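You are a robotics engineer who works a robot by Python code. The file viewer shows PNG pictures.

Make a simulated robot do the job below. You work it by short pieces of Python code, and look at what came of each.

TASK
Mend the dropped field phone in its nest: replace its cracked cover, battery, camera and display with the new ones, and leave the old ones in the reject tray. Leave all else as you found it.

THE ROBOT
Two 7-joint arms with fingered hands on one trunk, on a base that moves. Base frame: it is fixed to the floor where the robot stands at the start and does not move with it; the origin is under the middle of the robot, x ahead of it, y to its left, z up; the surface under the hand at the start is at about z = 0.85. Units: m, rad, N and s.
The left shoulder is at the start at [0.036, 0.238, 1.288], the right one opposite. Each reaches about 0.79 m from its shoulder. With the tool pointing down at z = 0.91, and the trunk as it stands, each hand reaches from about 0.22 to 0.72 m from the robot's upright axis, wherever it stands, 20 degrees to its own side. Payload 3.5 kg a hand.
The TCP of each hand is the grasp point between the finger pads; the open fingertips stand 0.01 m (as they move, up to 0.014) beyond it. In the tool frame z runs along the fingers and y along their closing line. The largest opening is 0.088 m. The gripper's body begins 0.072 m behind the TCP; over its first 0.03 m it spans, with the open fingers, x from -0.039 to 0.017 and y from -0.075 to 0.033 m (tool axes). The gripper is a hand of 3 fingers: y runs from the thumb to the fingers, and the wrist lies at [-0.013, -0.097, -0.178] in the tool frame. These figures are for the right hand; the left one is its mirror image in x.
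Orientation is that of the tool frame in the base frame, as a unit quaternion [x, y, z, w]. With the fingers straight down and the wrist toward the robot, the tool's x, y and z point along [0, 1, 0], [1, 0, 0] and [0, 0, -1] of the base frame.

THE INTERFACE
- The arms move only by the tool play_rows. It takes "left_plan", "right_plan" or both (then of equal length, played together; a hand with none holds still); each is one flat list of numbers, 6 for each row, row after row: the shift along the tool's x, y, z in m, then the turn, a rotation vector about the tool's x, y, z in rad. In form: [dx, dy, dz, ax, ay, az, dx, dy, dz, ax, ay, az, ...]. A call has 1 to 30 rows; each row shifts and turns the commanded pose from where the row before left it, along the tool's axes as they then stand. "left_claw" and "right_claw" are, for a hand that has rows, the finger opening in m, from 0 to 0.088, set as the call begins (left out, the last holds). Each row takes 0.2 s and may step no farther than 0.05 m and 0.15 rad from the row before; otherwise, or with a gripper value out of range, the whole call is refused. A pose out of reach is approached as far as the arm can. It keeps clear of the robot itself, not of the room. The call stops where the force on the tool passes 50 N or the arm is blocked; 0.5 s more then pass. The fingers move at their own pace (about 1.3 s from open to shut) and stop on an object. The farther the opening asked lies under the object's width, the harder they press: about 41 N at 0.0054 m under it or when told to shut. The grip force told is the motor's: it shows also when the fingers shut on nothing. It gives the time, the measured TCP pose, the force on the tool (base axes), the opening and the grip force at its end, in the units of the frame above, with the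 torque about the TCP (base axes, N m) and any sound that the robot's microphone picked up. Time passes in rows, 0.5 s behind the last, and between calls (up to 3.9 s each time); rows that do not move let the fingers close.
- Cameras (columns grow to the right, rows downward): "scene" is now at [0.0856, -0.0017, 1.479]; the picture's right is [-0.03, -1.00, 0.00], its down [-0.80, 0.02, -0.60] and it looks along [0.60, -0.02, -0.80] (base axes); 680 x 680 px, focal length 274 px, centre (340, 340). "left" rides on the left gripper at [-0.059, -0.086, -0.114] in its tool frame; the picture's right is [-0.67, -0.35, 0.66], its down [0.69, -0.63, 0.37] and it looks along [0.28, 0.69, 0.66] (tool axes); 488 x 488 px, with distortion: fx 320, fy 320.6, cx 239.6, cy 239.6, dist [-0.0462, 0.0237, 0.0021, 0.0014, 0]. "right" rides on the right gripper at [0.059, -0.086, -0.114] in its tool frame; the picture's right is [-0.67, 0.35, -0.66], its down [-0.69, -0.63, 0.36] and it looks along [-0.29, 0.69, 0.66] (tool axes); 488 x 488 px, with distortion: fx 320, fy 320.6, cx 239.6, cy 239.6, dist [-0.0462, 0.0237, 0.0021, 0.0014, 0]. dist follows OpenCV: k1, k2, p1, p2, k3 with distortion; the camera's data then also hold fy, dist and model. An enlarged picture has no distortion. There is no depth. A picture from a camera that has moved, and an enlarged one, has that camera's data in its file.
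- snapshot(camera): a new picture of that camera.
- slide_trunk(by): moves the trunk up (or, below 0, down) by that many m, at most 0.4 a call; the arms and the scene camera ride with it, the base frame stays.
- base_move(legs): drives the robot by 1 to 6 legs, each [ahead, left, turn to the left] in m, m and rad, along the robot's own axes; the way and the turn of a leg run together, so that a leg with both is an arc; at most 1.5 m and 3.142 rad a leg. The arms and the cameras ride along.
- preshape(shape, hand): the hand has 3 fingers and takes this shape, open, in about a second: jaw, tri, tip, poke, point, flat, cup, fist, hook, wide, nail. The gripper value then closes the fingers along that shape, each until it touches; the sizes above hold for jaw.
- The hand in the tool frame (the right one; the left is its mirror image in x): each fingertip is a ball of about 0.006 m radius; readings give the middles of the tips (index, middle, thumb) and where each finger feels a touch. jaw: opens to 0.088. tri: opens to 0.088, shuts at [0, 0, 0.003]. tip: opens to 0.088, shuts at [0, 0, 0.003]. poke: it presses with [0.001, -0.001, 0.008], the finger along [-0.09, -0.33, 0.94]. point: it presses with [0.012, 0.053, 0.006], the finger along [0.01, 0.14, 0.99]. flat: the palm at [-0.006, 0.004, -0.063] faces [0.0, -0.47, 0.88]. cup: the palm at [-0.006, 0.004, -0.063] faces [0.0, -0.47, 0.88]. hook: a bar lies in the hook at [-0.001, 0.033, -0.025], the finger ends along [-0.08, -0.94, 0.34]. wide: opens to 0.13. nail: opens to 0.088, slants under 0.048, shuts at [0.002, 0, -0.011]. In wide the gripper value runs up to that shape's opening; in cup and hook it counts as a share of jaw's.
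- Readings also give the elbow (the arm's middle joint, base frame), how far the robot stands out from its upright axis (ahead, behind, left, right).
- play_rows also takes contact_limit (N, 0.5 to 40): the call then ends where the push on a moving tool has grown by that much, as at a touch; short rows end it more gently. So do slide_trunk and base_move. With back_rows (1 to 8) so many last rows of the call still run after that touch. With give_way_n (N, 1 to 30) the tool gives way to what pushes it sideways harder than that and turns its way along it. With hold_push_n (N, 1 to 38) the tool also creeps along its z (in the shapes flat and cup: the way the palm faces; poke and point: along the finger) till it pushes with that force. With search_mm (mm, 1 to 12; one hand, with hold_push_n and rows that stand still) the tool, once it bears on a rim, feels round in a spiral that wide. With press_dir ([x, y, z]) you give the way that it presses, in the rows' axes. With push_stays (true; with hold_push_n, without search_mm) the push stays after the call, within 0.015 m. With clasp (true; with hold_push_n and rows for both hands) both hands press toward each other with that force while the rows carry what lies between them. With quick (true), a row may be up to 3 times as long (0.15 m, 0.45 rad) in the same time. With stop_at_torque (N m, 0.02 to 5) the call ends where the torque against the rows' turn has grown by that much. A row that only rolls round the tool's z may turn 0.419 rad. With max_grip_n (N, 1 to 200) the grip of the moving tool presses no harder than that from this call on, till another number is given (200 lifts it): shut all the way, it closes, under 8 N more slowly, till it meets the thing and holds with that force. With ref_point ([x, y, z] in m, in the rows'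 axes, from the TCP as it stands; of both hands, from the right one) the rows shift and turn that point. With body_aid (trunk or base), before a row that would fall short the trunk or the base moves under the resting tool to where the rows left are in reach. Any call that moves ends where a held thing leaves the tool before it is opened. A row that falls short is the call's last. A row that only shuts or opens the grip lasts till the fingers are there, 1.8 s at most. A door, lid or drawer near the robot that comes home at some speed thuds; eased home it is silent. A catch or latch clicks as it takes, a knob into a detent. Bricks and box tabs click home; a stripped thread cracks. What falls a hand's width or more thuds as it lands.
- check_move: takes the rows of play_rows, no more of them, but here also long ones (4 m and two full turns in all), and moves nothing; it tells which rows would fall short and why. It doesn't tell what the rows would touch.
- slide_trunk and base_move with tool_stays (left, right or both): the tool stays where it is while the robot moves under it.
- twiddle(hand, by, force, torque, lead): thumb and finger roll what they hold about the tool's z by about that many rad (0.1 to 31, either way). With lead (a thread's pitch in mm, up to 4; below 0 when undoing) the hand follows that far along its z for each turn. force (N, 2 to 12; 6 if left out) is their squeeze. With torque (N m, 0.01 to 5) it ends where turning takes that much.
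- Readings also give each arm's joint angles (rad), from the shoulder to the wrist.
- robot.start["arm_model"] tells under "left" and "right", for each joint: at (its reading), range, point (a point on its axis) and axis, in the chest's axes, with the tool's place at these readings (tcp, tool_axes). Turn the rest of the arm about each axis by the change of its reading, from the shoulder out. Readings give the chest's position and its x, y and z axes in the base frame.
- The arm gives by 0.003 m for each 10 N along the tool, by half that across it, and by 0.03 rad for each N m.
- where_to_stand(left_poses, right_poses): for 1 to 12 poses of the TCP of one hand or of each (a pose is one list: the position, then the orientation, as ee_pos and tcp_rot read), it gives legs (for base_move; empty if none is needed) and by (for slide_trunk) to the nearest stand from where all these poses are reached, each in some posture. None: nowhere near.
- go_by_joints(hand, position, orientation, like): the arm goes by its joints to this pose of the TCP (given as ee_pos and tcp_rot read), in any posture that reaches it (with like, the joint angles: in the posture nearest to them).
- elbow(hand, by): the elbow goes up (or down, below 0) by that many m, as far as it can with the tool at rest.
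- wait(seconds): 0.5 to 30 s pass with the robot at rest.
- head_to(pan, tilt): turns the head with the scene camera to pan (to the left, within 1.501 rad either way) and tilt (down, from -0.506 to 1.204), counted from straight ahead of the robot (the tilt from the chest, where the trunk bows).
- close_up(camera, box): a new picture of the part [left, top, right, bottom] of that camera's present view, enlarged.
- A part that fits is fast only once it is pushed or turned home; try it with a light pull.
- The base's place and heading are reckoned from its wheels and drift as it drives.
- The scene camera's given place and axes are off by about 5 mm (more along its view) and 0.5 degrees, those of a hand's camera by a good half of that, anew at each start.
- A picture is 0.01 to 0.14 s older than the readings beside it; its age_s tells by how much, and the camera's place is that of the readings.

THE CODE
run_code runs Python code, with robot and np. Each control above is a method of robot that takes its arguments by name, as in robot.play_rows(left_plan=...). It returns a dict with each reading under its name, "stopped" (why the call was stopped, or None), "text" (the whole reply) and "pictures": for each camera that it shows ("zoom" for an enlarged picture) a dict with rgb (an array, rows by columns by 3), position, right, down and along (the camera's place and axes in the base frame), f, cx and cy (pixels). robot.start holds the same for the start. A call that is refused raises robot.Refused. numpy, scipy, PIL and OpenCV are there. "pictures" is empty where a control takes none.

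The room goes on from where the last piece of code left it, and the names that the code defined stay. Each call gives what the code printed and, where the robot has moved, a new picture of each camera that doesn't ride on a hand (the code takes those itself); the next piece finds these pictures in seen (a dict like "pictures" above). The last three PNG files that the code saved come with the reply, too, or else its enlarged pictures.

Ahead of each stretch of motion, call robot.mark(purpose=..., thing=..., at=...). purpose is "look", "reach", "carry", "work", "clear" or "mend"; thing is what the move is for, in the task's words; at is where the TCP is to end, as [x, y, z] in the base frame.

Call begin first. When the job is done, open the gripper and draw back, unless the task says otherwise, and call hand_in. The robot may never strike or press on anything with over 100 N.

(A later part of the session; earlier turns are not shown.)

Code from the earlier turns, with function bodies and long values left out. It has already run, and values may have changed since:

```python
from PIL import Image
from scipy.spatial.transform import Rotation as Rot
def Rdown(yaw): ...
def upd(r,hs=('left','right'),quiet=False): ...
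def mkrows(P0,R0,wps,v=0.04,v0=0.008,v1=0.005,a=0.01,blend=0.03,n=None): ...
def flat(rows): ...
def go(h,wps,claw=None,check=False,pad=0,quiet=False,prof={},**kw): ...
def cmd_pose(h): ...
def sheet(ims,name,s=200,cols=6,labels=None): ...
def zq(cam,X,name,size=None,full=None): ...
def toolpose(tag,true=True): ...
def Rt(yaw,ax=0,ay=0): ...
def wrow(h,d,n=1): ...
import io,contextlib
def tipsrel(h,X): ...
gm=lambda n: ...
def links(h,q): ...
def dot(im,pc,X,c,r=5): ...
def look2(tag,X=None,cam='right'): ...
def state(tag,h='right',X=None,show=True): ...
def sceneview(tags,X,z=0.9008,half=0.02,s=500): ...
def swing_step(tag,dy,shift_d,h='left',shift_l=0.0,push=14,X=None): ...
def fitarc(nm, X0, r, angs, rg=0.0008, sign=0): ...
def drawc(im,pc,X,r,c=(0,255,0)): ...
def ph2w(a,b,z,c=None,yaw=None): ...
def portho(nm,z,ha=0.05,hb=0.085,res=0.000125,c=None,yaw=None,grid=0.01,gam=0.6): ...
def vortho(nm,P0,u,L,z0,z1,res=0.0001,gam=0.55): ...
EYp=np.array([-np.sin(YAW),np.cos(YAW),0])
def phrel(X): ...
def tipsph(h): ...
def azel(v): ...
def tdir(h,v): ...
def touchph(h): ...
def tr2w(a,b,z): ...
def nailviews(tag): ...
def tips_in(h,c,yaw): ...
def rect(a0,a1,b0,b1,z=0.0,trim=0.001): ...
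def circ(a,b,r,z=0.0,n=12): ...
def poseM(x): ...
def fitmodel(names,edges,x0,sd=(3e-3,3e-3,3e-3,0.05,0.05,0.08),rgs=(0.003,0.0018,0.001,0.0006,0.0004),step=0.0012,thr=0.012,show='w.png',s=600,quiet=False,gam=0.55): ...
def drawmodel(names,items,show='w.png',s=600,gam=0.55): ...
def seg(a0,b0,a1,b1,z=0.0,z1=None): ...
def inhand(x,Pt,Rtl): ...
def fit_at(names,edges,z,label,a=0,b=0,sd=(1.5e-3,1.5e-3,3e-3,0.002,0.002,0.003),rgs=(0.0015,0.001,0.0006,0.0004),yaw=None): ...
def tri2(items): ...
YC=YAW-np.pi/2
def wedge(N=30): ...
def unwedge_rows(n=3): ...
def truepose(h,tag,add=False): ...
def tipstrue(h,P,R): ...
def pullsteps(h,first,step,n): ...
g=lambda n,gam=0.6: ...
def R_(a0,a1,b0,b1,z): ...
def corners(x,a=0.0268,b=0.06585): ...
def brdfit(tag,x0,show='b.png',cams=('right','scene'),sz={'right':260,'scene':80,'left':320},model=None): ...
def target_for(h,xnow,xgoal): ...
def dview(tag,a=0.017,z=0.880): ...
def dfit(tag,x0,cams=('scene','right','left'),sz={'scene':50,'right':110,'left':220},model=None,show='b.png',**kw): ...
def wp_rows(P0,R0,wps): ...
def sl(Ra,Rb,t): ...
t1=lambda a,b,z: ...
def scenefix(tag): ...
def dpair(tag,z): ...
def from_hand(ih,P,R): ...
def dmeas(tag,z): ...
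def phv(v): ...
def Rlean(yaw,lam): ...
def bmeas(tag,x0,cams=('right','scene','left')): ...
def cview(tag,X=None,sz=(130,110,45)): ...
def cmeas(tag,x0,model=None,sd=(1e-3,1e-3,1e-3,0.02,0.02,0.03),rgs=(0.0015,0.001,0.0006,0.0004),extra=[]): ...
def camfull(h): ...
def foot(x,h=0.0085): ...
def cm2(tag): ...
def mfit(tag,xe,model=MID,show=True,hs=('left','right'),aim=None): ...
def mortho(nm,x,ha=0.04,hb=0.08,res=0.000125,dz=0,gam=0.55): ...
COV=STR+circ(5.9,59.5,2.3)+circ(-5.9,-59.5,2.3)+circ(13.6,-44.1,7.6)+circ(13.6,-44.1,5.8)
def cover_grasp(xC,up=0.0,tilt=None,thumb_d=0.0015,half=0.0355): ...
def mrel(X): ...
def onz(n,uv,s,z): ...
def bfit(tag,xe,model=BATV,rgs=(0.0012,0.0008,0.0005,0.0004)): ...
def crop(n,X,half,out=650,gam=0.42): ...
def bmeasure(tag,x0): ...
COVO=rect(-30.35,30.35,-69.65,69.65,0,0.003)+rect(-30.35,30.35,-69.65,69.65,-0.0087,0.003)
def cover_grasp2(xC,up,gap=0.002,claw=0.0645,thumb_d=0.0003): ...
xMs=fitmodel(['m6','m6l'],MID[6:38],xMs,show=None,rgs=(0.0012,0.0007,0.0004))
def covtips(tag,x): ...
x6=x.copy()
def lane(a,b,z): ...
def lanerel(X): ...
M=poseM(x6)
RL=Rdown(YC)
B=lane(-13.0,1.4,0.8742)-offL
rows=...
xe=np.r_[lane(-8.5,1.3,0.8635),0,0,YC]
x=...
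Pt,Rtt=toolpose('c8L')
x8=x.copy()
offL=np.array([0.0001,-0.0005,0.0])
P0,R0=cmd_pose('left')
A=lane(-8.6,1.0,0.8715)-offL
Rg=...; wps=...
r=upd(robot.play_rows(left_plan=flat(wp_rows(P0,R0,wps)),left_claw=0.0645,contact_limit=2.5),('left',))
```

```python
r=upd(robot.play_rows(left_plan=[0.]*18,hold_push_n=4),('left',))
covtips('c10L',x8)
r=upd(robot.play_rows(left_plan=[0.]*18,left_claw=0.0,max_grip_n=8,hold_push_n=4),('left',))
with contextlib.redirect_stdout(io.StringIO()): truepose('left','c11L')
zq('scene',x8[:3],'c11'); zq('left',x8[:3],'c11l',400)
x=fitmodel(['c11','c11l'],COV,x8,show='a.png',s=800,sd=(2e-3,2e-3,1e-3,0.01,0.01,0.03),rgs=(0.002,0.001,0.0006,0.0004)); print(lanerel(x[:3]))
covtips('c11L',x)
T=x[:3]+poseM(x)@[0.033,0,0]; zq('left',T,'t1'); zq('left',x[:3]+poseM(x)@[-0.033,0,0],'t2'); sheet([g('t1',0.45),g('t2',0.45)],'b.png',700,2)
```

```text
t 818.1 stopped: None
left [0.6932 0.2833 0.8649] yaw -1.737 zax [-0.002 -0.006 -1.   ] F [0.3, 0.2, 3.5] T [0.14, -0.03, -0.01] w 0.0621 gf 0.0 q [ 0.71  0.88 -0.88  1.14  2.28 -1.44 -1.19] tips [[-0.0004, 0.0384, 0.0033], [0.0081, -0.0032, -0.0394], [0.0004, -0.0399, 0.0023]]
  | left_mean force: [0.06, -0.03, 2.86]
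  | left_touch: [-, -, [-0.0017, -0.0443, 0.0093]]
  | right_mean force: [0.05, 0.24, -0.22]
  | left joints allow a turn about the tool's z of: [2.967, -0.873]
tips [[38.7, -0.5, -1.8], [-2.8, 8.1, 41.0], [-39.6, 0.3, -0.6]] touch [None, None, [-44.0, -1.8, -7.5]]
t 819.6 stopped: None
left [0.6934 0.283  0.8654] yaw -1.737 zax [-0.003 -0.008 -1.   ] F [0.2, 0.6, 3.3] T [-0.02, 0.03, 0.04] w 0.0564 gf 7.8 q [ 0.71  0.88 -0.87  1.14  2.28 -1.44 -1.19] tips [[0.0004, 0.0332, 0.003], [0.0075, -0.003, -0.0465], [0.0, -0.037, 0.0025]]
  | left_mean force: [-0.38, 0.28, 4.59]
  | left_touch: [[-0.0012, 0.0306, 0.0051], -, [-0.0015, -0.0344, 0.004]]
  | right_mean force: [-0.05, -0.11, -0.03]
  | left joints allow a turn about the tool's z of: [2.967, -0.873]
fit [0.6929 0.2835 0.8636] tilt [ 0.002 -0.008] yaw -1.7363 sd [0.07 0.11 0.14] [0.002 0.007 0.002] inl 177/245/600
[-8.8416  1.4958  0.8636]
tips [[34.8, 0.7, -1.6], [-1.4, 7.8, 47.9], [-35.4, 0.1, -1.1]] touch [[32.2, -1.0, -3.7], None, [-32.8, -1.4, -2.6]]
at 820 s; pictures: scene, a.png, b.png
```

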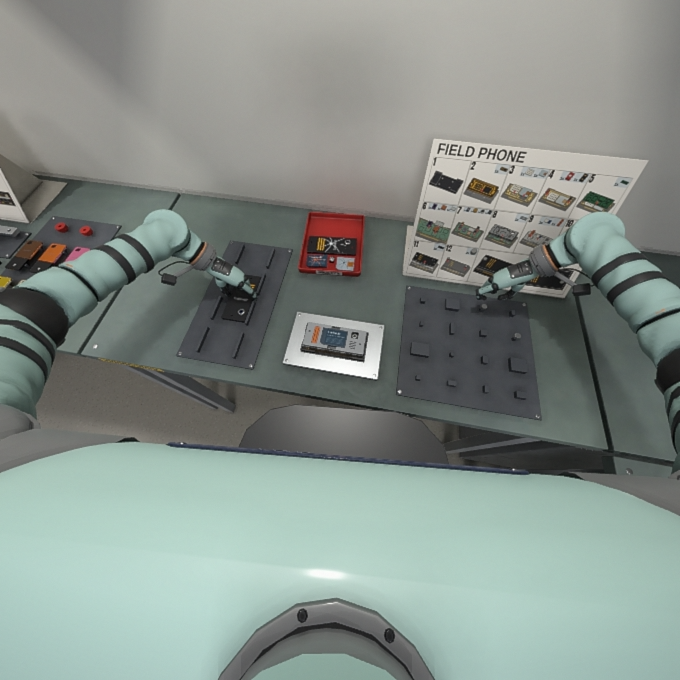

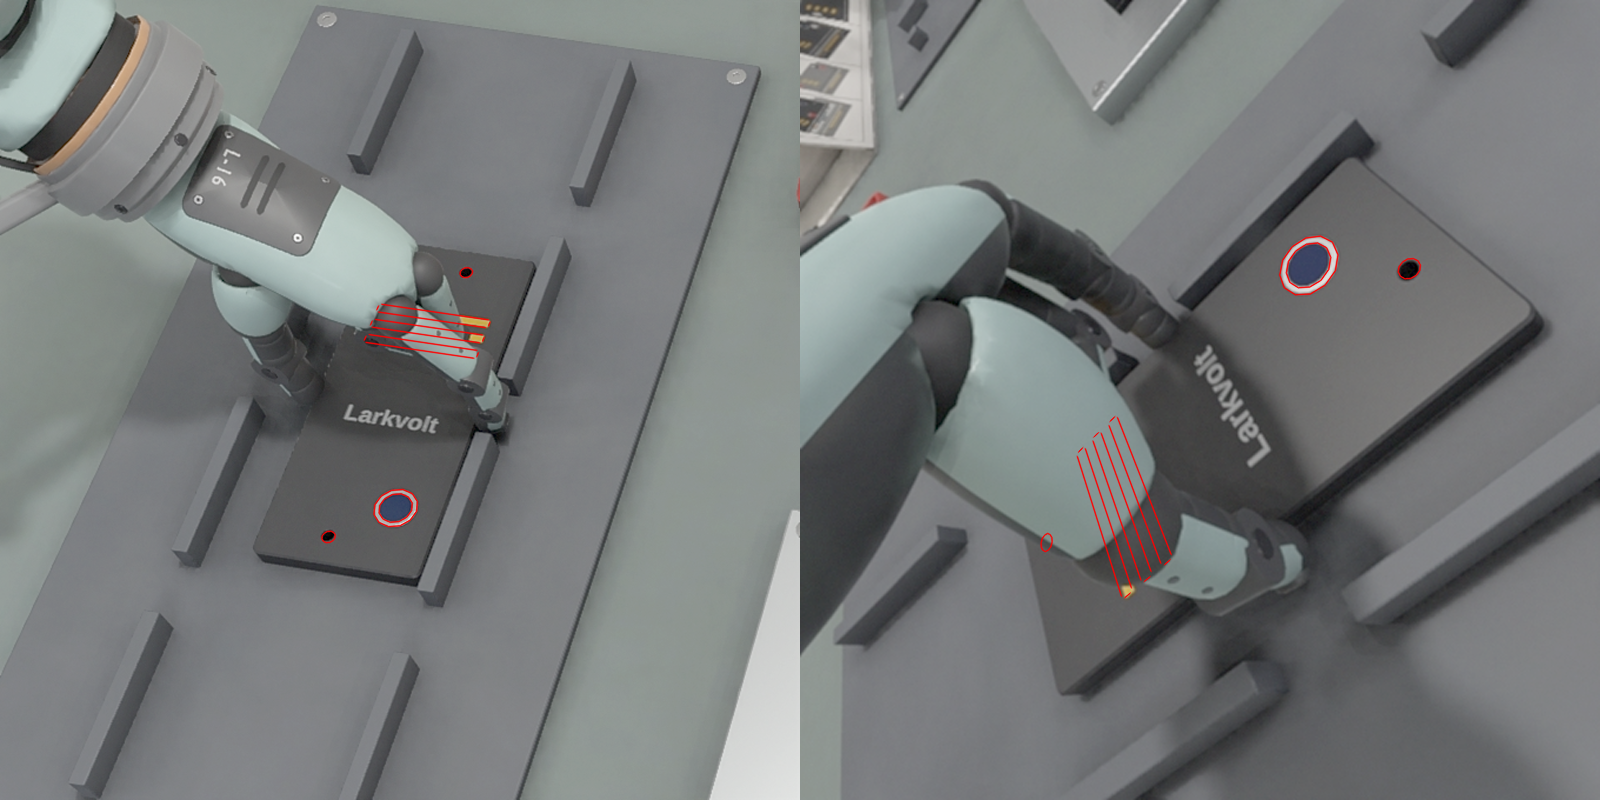

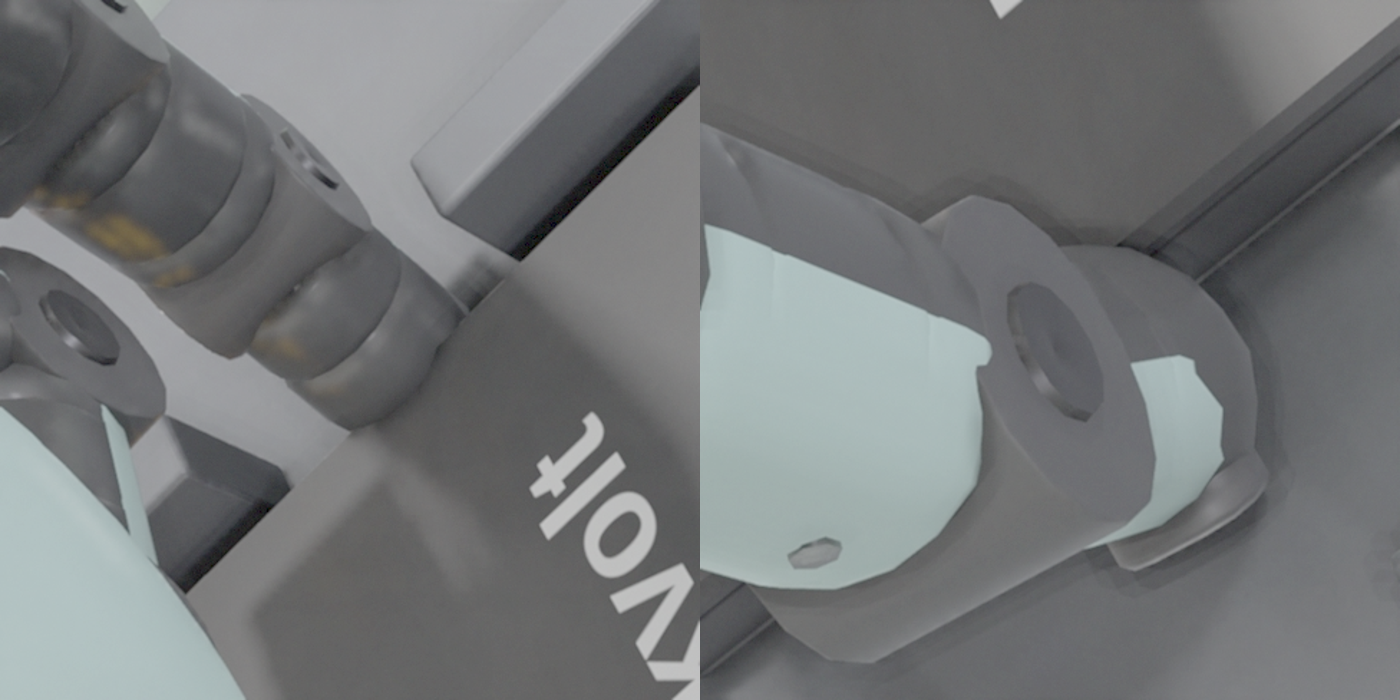

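```python
x11=x.copy(); ih11=inhand(x11,*toolpose('c11L')); print(ih11[0])
robot.mark(purpose='carry',thing='new cover',at=[float(xMs[0]),float(xMs[1]),0.897])
P0,R0=cmd_pose('left'); Lft=lane(-1,0,0)-lane(0,0,0)
wps=[(P0+[0,0,dz]+Lft*da,R0) for dz,da in ((0.004,0.5),(0.009,1.5),(0.015,2),(0.0205,2))]
r=upd(robot.play_rows(left_plan=flat(wp_rows(P0,R0,wps))),('left',))
with contextlib.redirect_stdout(io.StringIO()): truepose('left','c12L')
xe=from_hand(ih11,*toolpose('c12L')); zq('scene',xe[:3],'c12'); zq('left',xe[:3],'c12l',400)
x=fitmodel(['c12','c12l'],COV,xe,show='a.png',s=800,sd=(2e-3,2e-3,2e-3,0.03,0.02,0.03),rgs=(0.002,0.001,0.0006,0.0004))
covtips('c12L',x); print(inhand(x,*toolpose('c12L'))[0])
```

```text
[-0.0002 -0.0016  0.0014]
t 820.7 stopped: None
left [0.6919 0.2858 0.883 ] yaw -1.737 zax [-0.003 -0.008 -1.   ] F [0.2, 0.3, -0.7] T [-0.01, 0.01, 0.01] w 0.0564 gf 7.6 q [ 0.72  0.93 -0.87  1.2   2.3  -1.45 -1.15] tips [[0.0004, 0.0332, 0.003], [0.0086, -0.0021, -0.0491], [0.0, -0.037, 0.0025]]
  | left_touch: [[0.0005, 0.0293, 0.0028], -, [0.0002, -0.0332, 0.0022]]
  | left joints allow a turn about the tool's z of: [2.967, -4.014]
fit [0.6934 0.2867 0.8814] tilt [0.003 0.014] yaw -1.7437 sd [0.07 0.12 0.15] [0.002 0.01  0.003] inl 181/246/600
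tips [[33.8, 0.8, 0.2], [-2.6, 9.0, 51.5], [-36.3, -0.1, -0.8]] touch [[29.9, 0.8, 0.3], None, [-32.6, 0.1, -0.4]]
[-0.0001 -0.0006  0.0024]
at 821 s; pictures: scene, a.png
```

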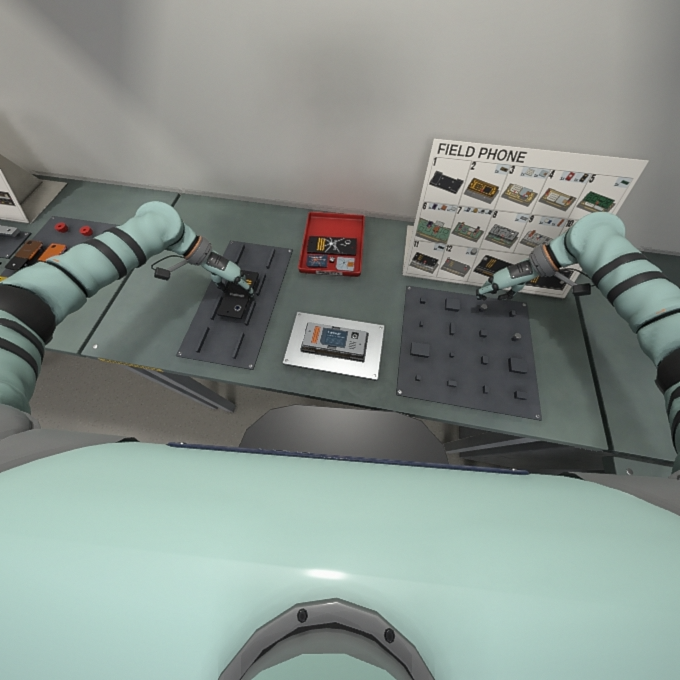

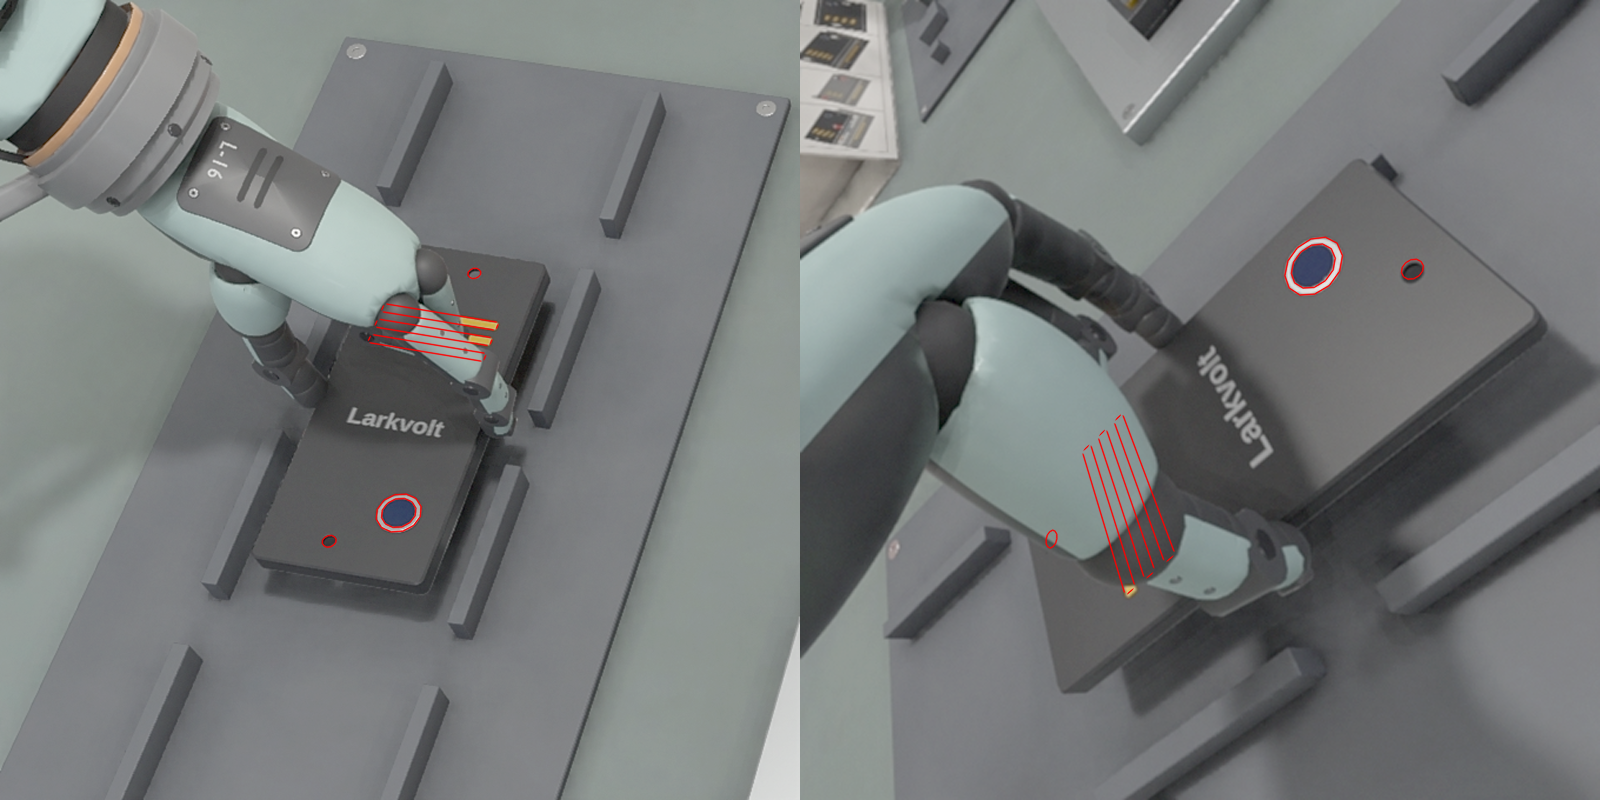

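```python
def monoih(tag,ih,model=None):
    model=COV+COVT if model is None else model
    P,R=toolpose(tag); xe=from_hand(ih,P,R)
    y=fitmodel([tag],model,xe,show=None,sd=(2e-3,2e-3,2e-3,0.02,0.02,0.02),rgs=(0.0015,0.001,0.0006,0.0004),quiet=True); o=inhand(y,P,R)
    print(tag,(o[0]*1000).round(2),Rot.from_matrix(o[1].T@ih[1]).as_rotvec().round(4)); return o,y
COVT=seg(30.3,-20,30.3,-66)+seg(26,-70,-26,-70)+seg(-30.5,-66,-30.5,-15)+seg(-30.5,35,-30.5,64)
o1,y1=monoih('c11l',ih11); o2,y2=monoih('c12l',ih11)
def toolview(tag,z,half=(0.08,0.045),res=0.000125):
    P,R=toolpose(tag); x=from_hand((np.array([0,0,z]),Rdown(0).T),P,R); return mortho(tag,x,half[1],half[0],res)
Image.fromarray(np.vstack([toolview('c11l',0.0015),toolview('c12l',0.0015)])).save('a.png')
```

```text
c11l [-0.2  -1.21  2.38] [ 0.0057 -0.0091 -0.0014]
c12l [-0.02 -1.16  2.47] [ 0.002  -0.016   0.0067]
at 821 s; pictures: a.png
```

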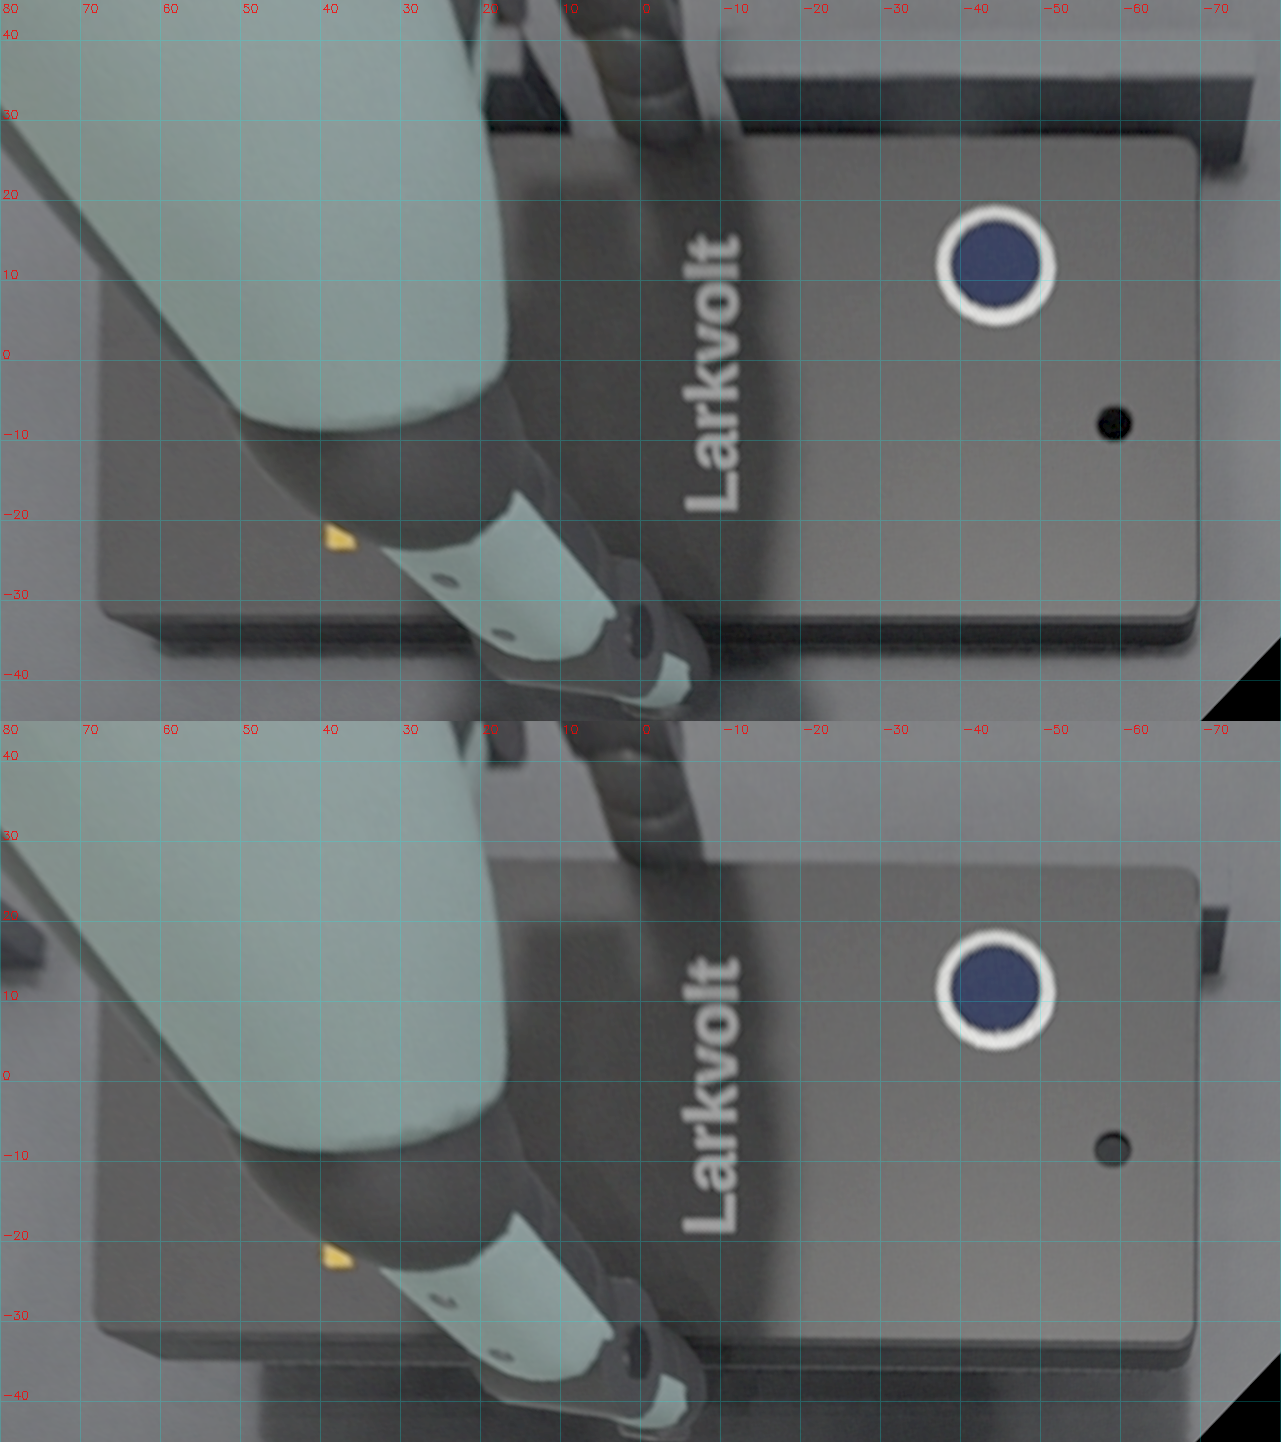

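```python
P0,R0=cmd_pose('left'); c=lanerel(x[:3]); print(c)
d=lane(27.1,1.5,0)-lane(c[0],c[1],0)
r=go('left',[(P0+d+[0,0,-0.002],R0)],prof=dict(v=0.012,v0=0.006,v1=0.005,a=0.005))
with contextlib.redirect_stdout(io.StringIO()): truepose('left','c13L')
xe=from_hand(ih11,*toolpose('c13L')); zq('scene',xe[:3],'c13'); zq('left',xe[:3],'c13l',400)
x=fitmodel(['c13','c13l'],COV,xe,show=None,sd=(2e-3,2e-3,2e-3,0.03,0.02,0.03),rgs=(0.002,0.001,0.0006,0.0004)); print(lanerel(x[:3]))
o3,y3=monoih('c13l',ih11)
Image.fromarray(np.vstack([toolview('c12l',0.0015),toolview('c13l',0.0015)])).save('a.png')
```

```text
[-12.1266   1.3833   0.8814]
t 822.8 stopped: None
left [0.6871 0.2471 0.8812] yaw -1.737 zax [-0.005 -0.008 -1.   ] F [-0.1, 0.0, 0.7] T [0.02, 0.0, 0.02] w 0.0564 gf 8.1 q [ 0.72  0.89 -0.89  1.28  2.22 -1.38 -1.07] tips [[0.0004, 0.0332, 0.003], [0.0086, -0.0021, -0.0491], [0.0, -0.037, 0.0025]]
  | left_touch: [[0.0002, 0.0292, 0.0031], -, [-0.0001, -0.0334, 0.0021]]
  | left joints allow a turn about the tool's z of: [3.142, -3.665]
fit [0.6869 0.2474 0.8798] tilt [0.001 0.001] yaw -1.7429 sd [0.07 0.1  0.13] [0.002 0.008 0.002] inl 185/244/600
[27.6853  1.544   0.8798]
c13l [-0.02 -1.16  2.37] [ 0.007  -0.0177  0.0066]
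at 823 s; pictures: scene, a.png
```

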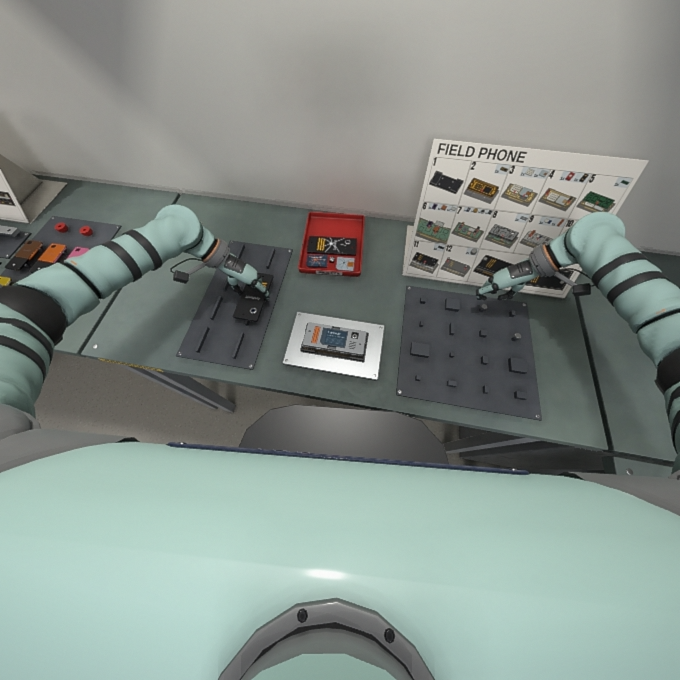

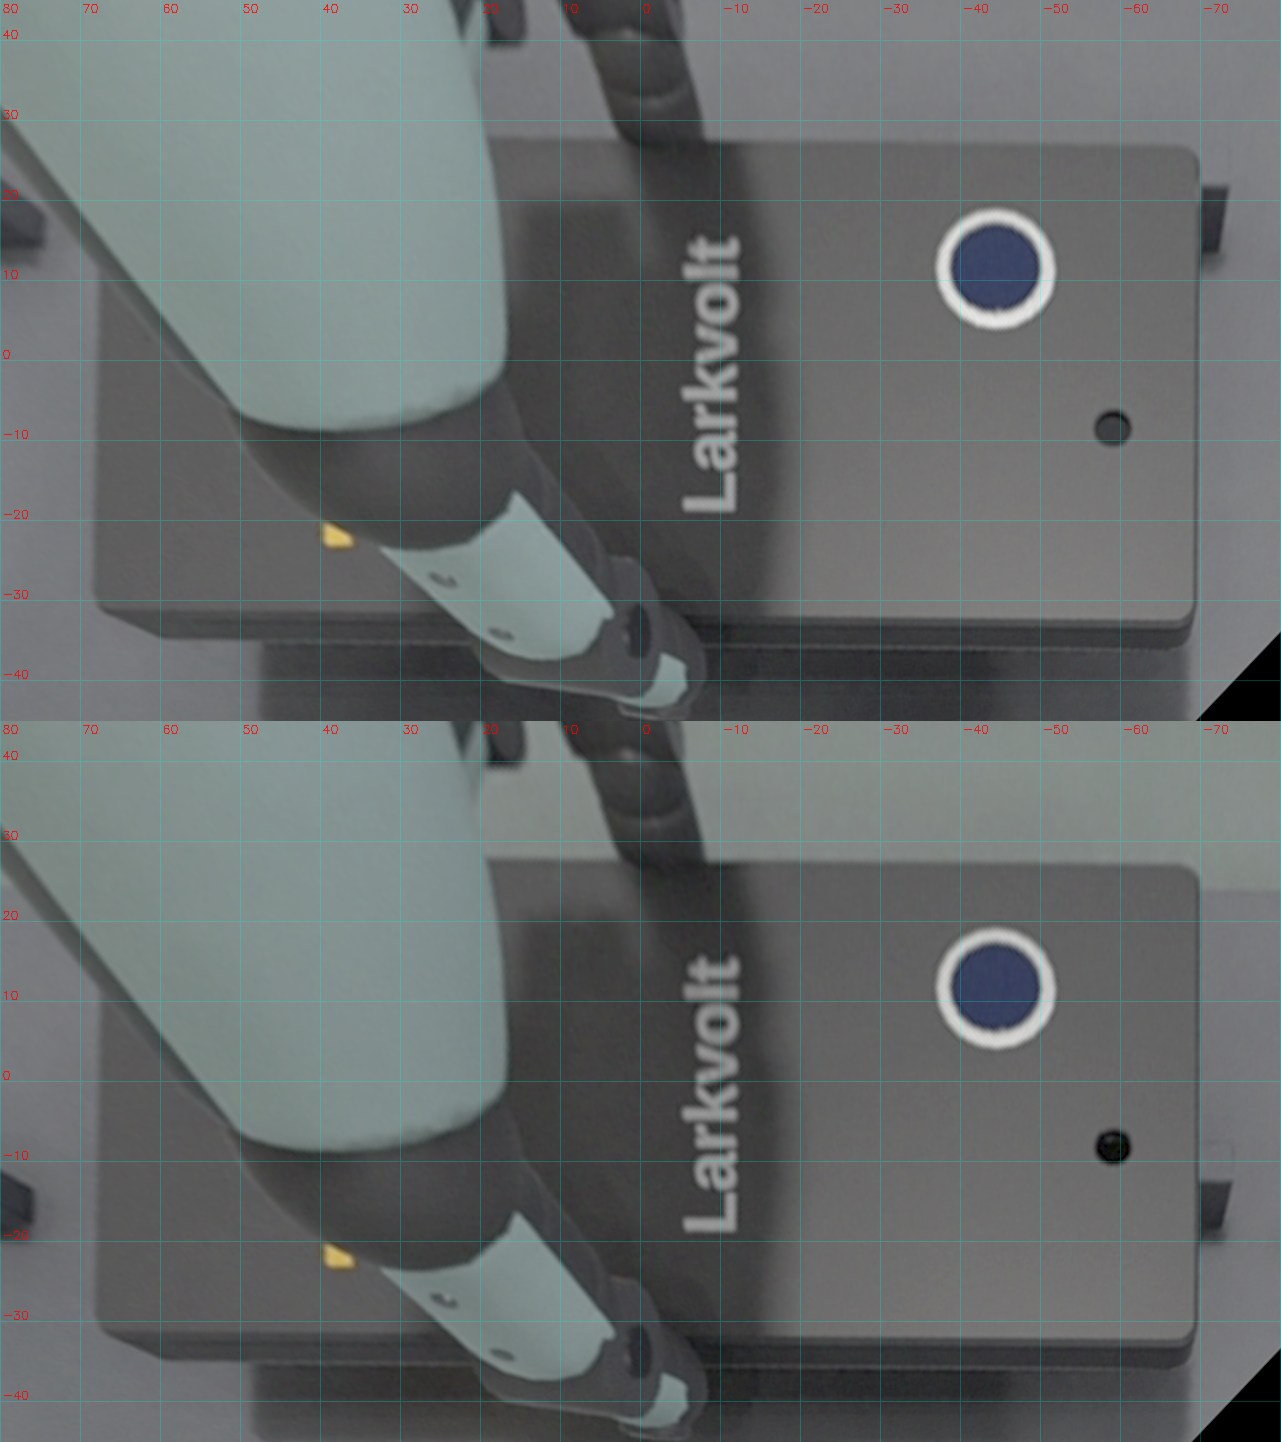

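```python
xCg=np.r_[xMs[:2],0.8955,0,0,xMs[5]]
xg=xCg.copy(); xg[2]=0.907; xn=x.copy(); xn[3:5]=0
H,RHc=target_for('left',xn,xg); P0,R0=cmd_pose('left')
wps=[(P0+[-0.008,-0.012,0.045],sl(R0,RHc,0.08)),(H+[0,0,0.022],RHc),(H,RHc)]
pf=dict(v=0.028,v0=0.005,v1=0.004,a=0.006,blend=0.022)
go('left',wps,check=True,prof=pf)
r=go('left',wps,prof=pf)
def cfit(tag,xe,rgs=(0.002,0.001,0.0006,0.0004)):
    for h in ('left','right'):
        with contextlib.redirect_stdout(io.StringIO()): truepose(h,tag+h[0].upper())
    zq('scene',xe[:3],tag); zq('left',xe[:3]-0.01*EYp,tag+'l',380); zq('right',xe[:3]-0.01*EYp,tag+'r',90)
    x=fitmodel([tag,tag+'l',tag+'r'],COV,xe,show=None,rgs=rgs,sd=(2e-3,2e-3,2e-3,0.03,0.02,0.03))
    print('cover-goal',(poseM(xCg).T@(x[:3]-xCg[:3])).round(4),'dyaw %.4f'%(x[5]-xCg[5]))
    STEP=rect(-29,29,-68.3,68.3,0,0.003)
    drawmodel([tag+'l',tag+'r'],[(COV,x,(255,0,0)),(COVO,x,(255,0,255)),(STEP,xMs,(0,255,255))],'a.png',950); drawmodel([tag],[(COV,x,(255,0,0)),(COVO,x,(255,0,255)),(STEP,xMs,(0,255,255))],'b.png',900)
    return x
x=cfit('d1',xg)
```

```text
24 every row is in reach
left fingertips at the last pose, as now bent (base frame): [[0.595, 0.036, 0.905], [0.561, 0.049, 0.957], [0.526, 0.047, 0.906]]
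t 828.1 stopped: None
left [0.5616 0.0406 0.9092] yaw -0.167 zax [ 0.007  0.001 -1.   ] F [0.2, -0.2, 0.1] T [0.02, 0.03, -0.02] w 0.0558 gf 7.8 q [ 0.43  0.4  -1.02  2.11  0.62 -1.98  1.74] tips [[0.0004, 0.0332, 0.003], [0.0086, -0.0021, -0.0491], [0.0014, -0.0363, 0.0013]]
  | left_touch: [[-0.0002, 0.0297, 0.0031], -, [0.0011, -0.0316, 0.0025]]
  | left joints allow a turn about the tool's z of: [5.585, -0.698]
fit [0.5624 0.0417 0.9062] tilt [ 0.018 -0.03 ] yaw -0.1954 sd [0.16 0.1  0.05] [0.001 0.003 0.003] inl 245/386/900
cover-goal [-0.0004  0.0001  0.0107] dyaw -0.0242
at 828 s; pictures: scene, a.png, b.png
```

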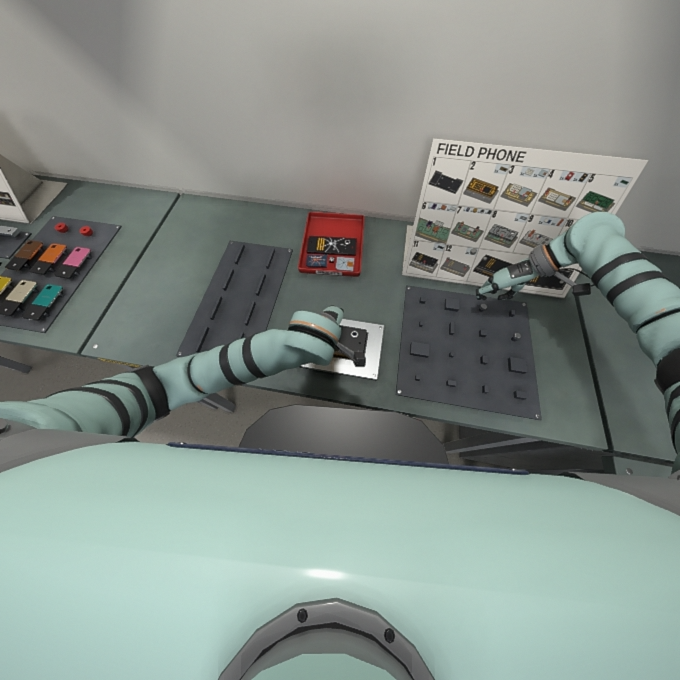

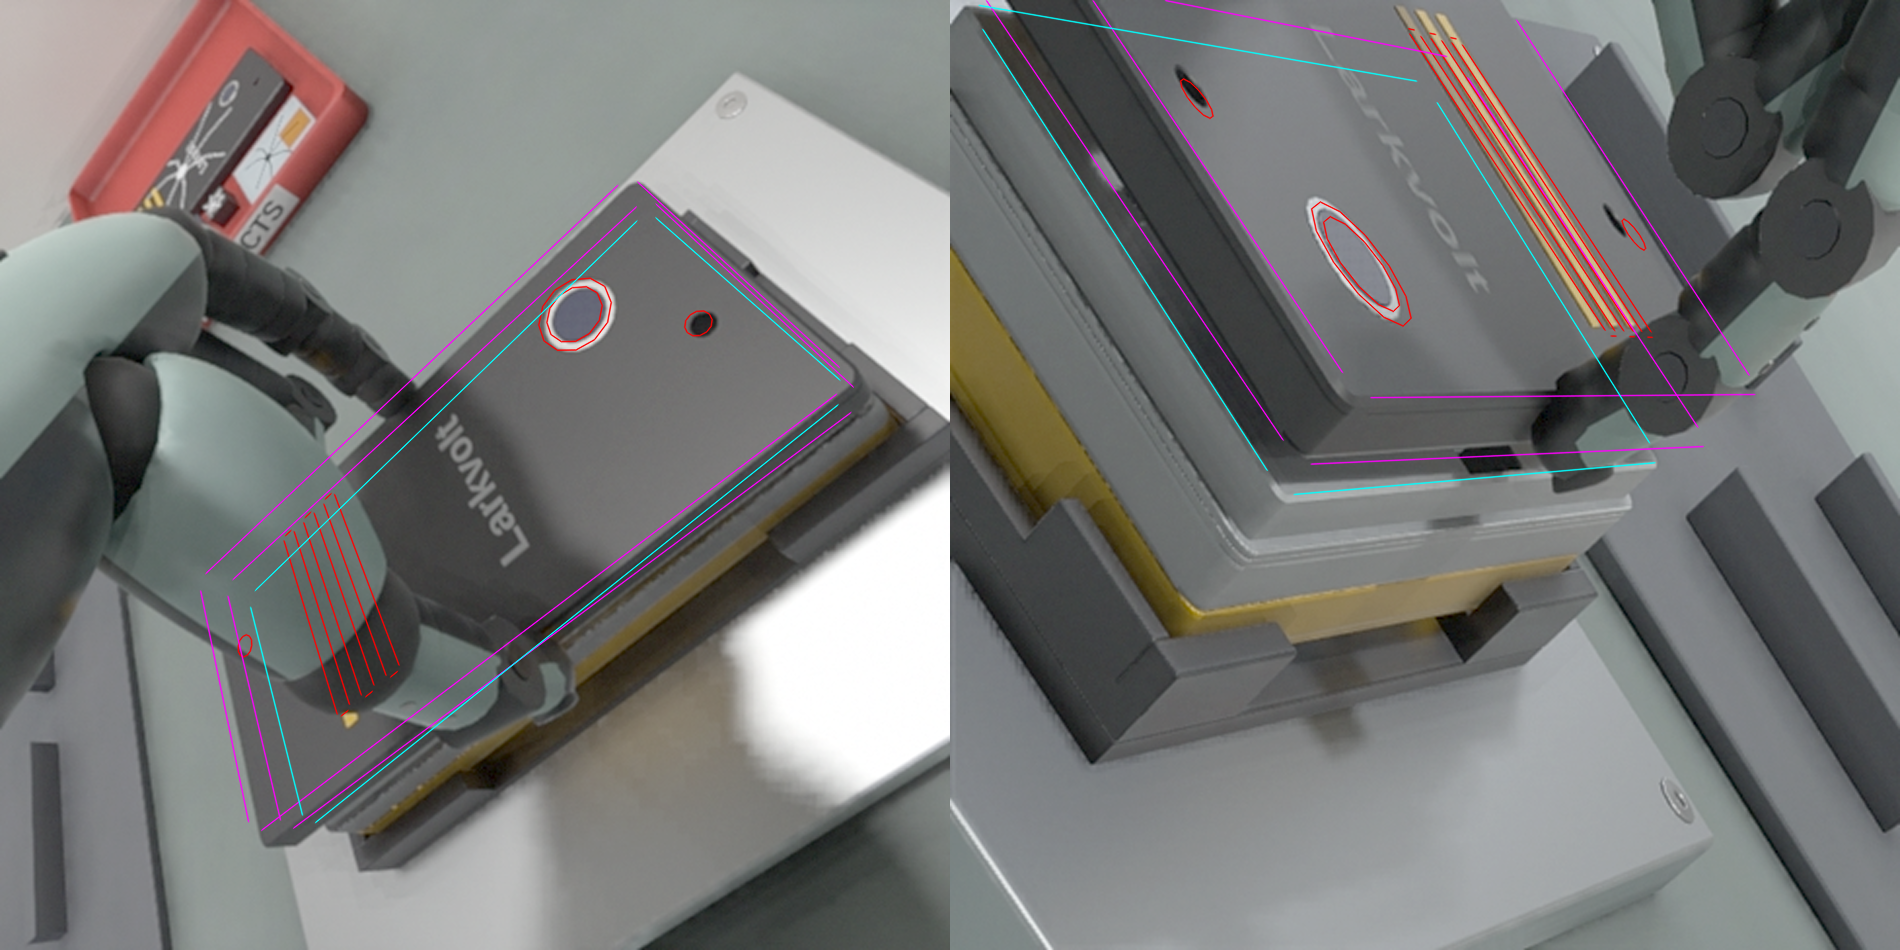

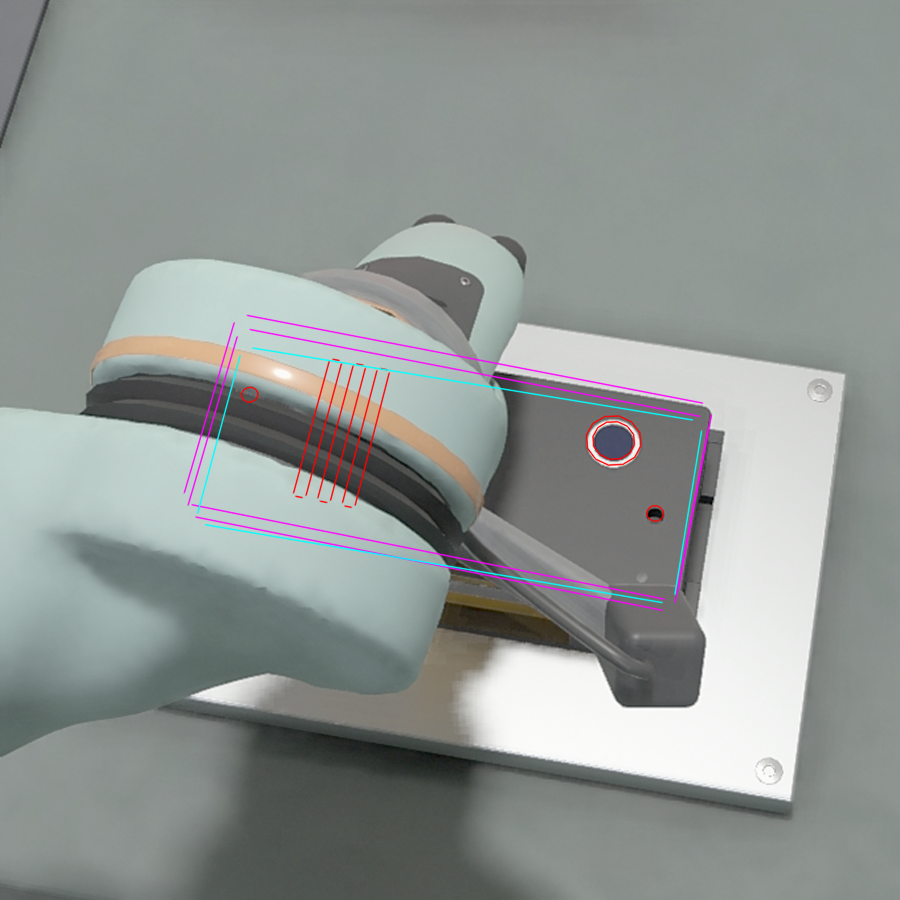

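```python
Xh,e=tri2([('d1l',(704,324),950),('d1r',(238,85),950),('d1',(655,514),900)]); print(phrel(Xh),e)
o4,y4=monoih('d1l',o3)
x=fitmodel(['d1','d1l','d1r'],COV,y4,show=None,rgs=(0.0015,0.001,0.0006,0.0004),sd=(2e-3,2e-3,2e-3,0.03,0.02,0.03))
print('cover-goal',(poseM(xCg).T@(x[:3]-xCg[:3])).round(4),'dyaw %.4f'%(x[5]-xCg[5]))
STEP=rect(-29,29,-68.3,68.3,0,0.003)
drawmodel(['d1l','d1r'],[(COV,x,(255,0,0)),(COVO,x,(255,0,255)),(STEP,xMs,(0,255,255))],'a.png',950)
Image.fromarray(np.vstack([toolview('c13l',0.0015),toolview('d1l',0.0015)])).save('b.png')
```

```text
[-0.0087 -0.0591  0.9052] [0.2, 0.4, 0.6]
d1l [ 0.57 -1.07  2.11] [-0.01   -0.0035  0.0021]
fit [0.5609 0.0414 0.9061] tilt [0.012 0.001] yaw -0.1832 sd [0.21 0.08 0.04] [0.001 0.002 0.005] inl 404/448/900
cover-goal [-0.0018 -0.0004  0.0106] dyaw -0.0120
at 828 s; pictures: a.png, b.png
```

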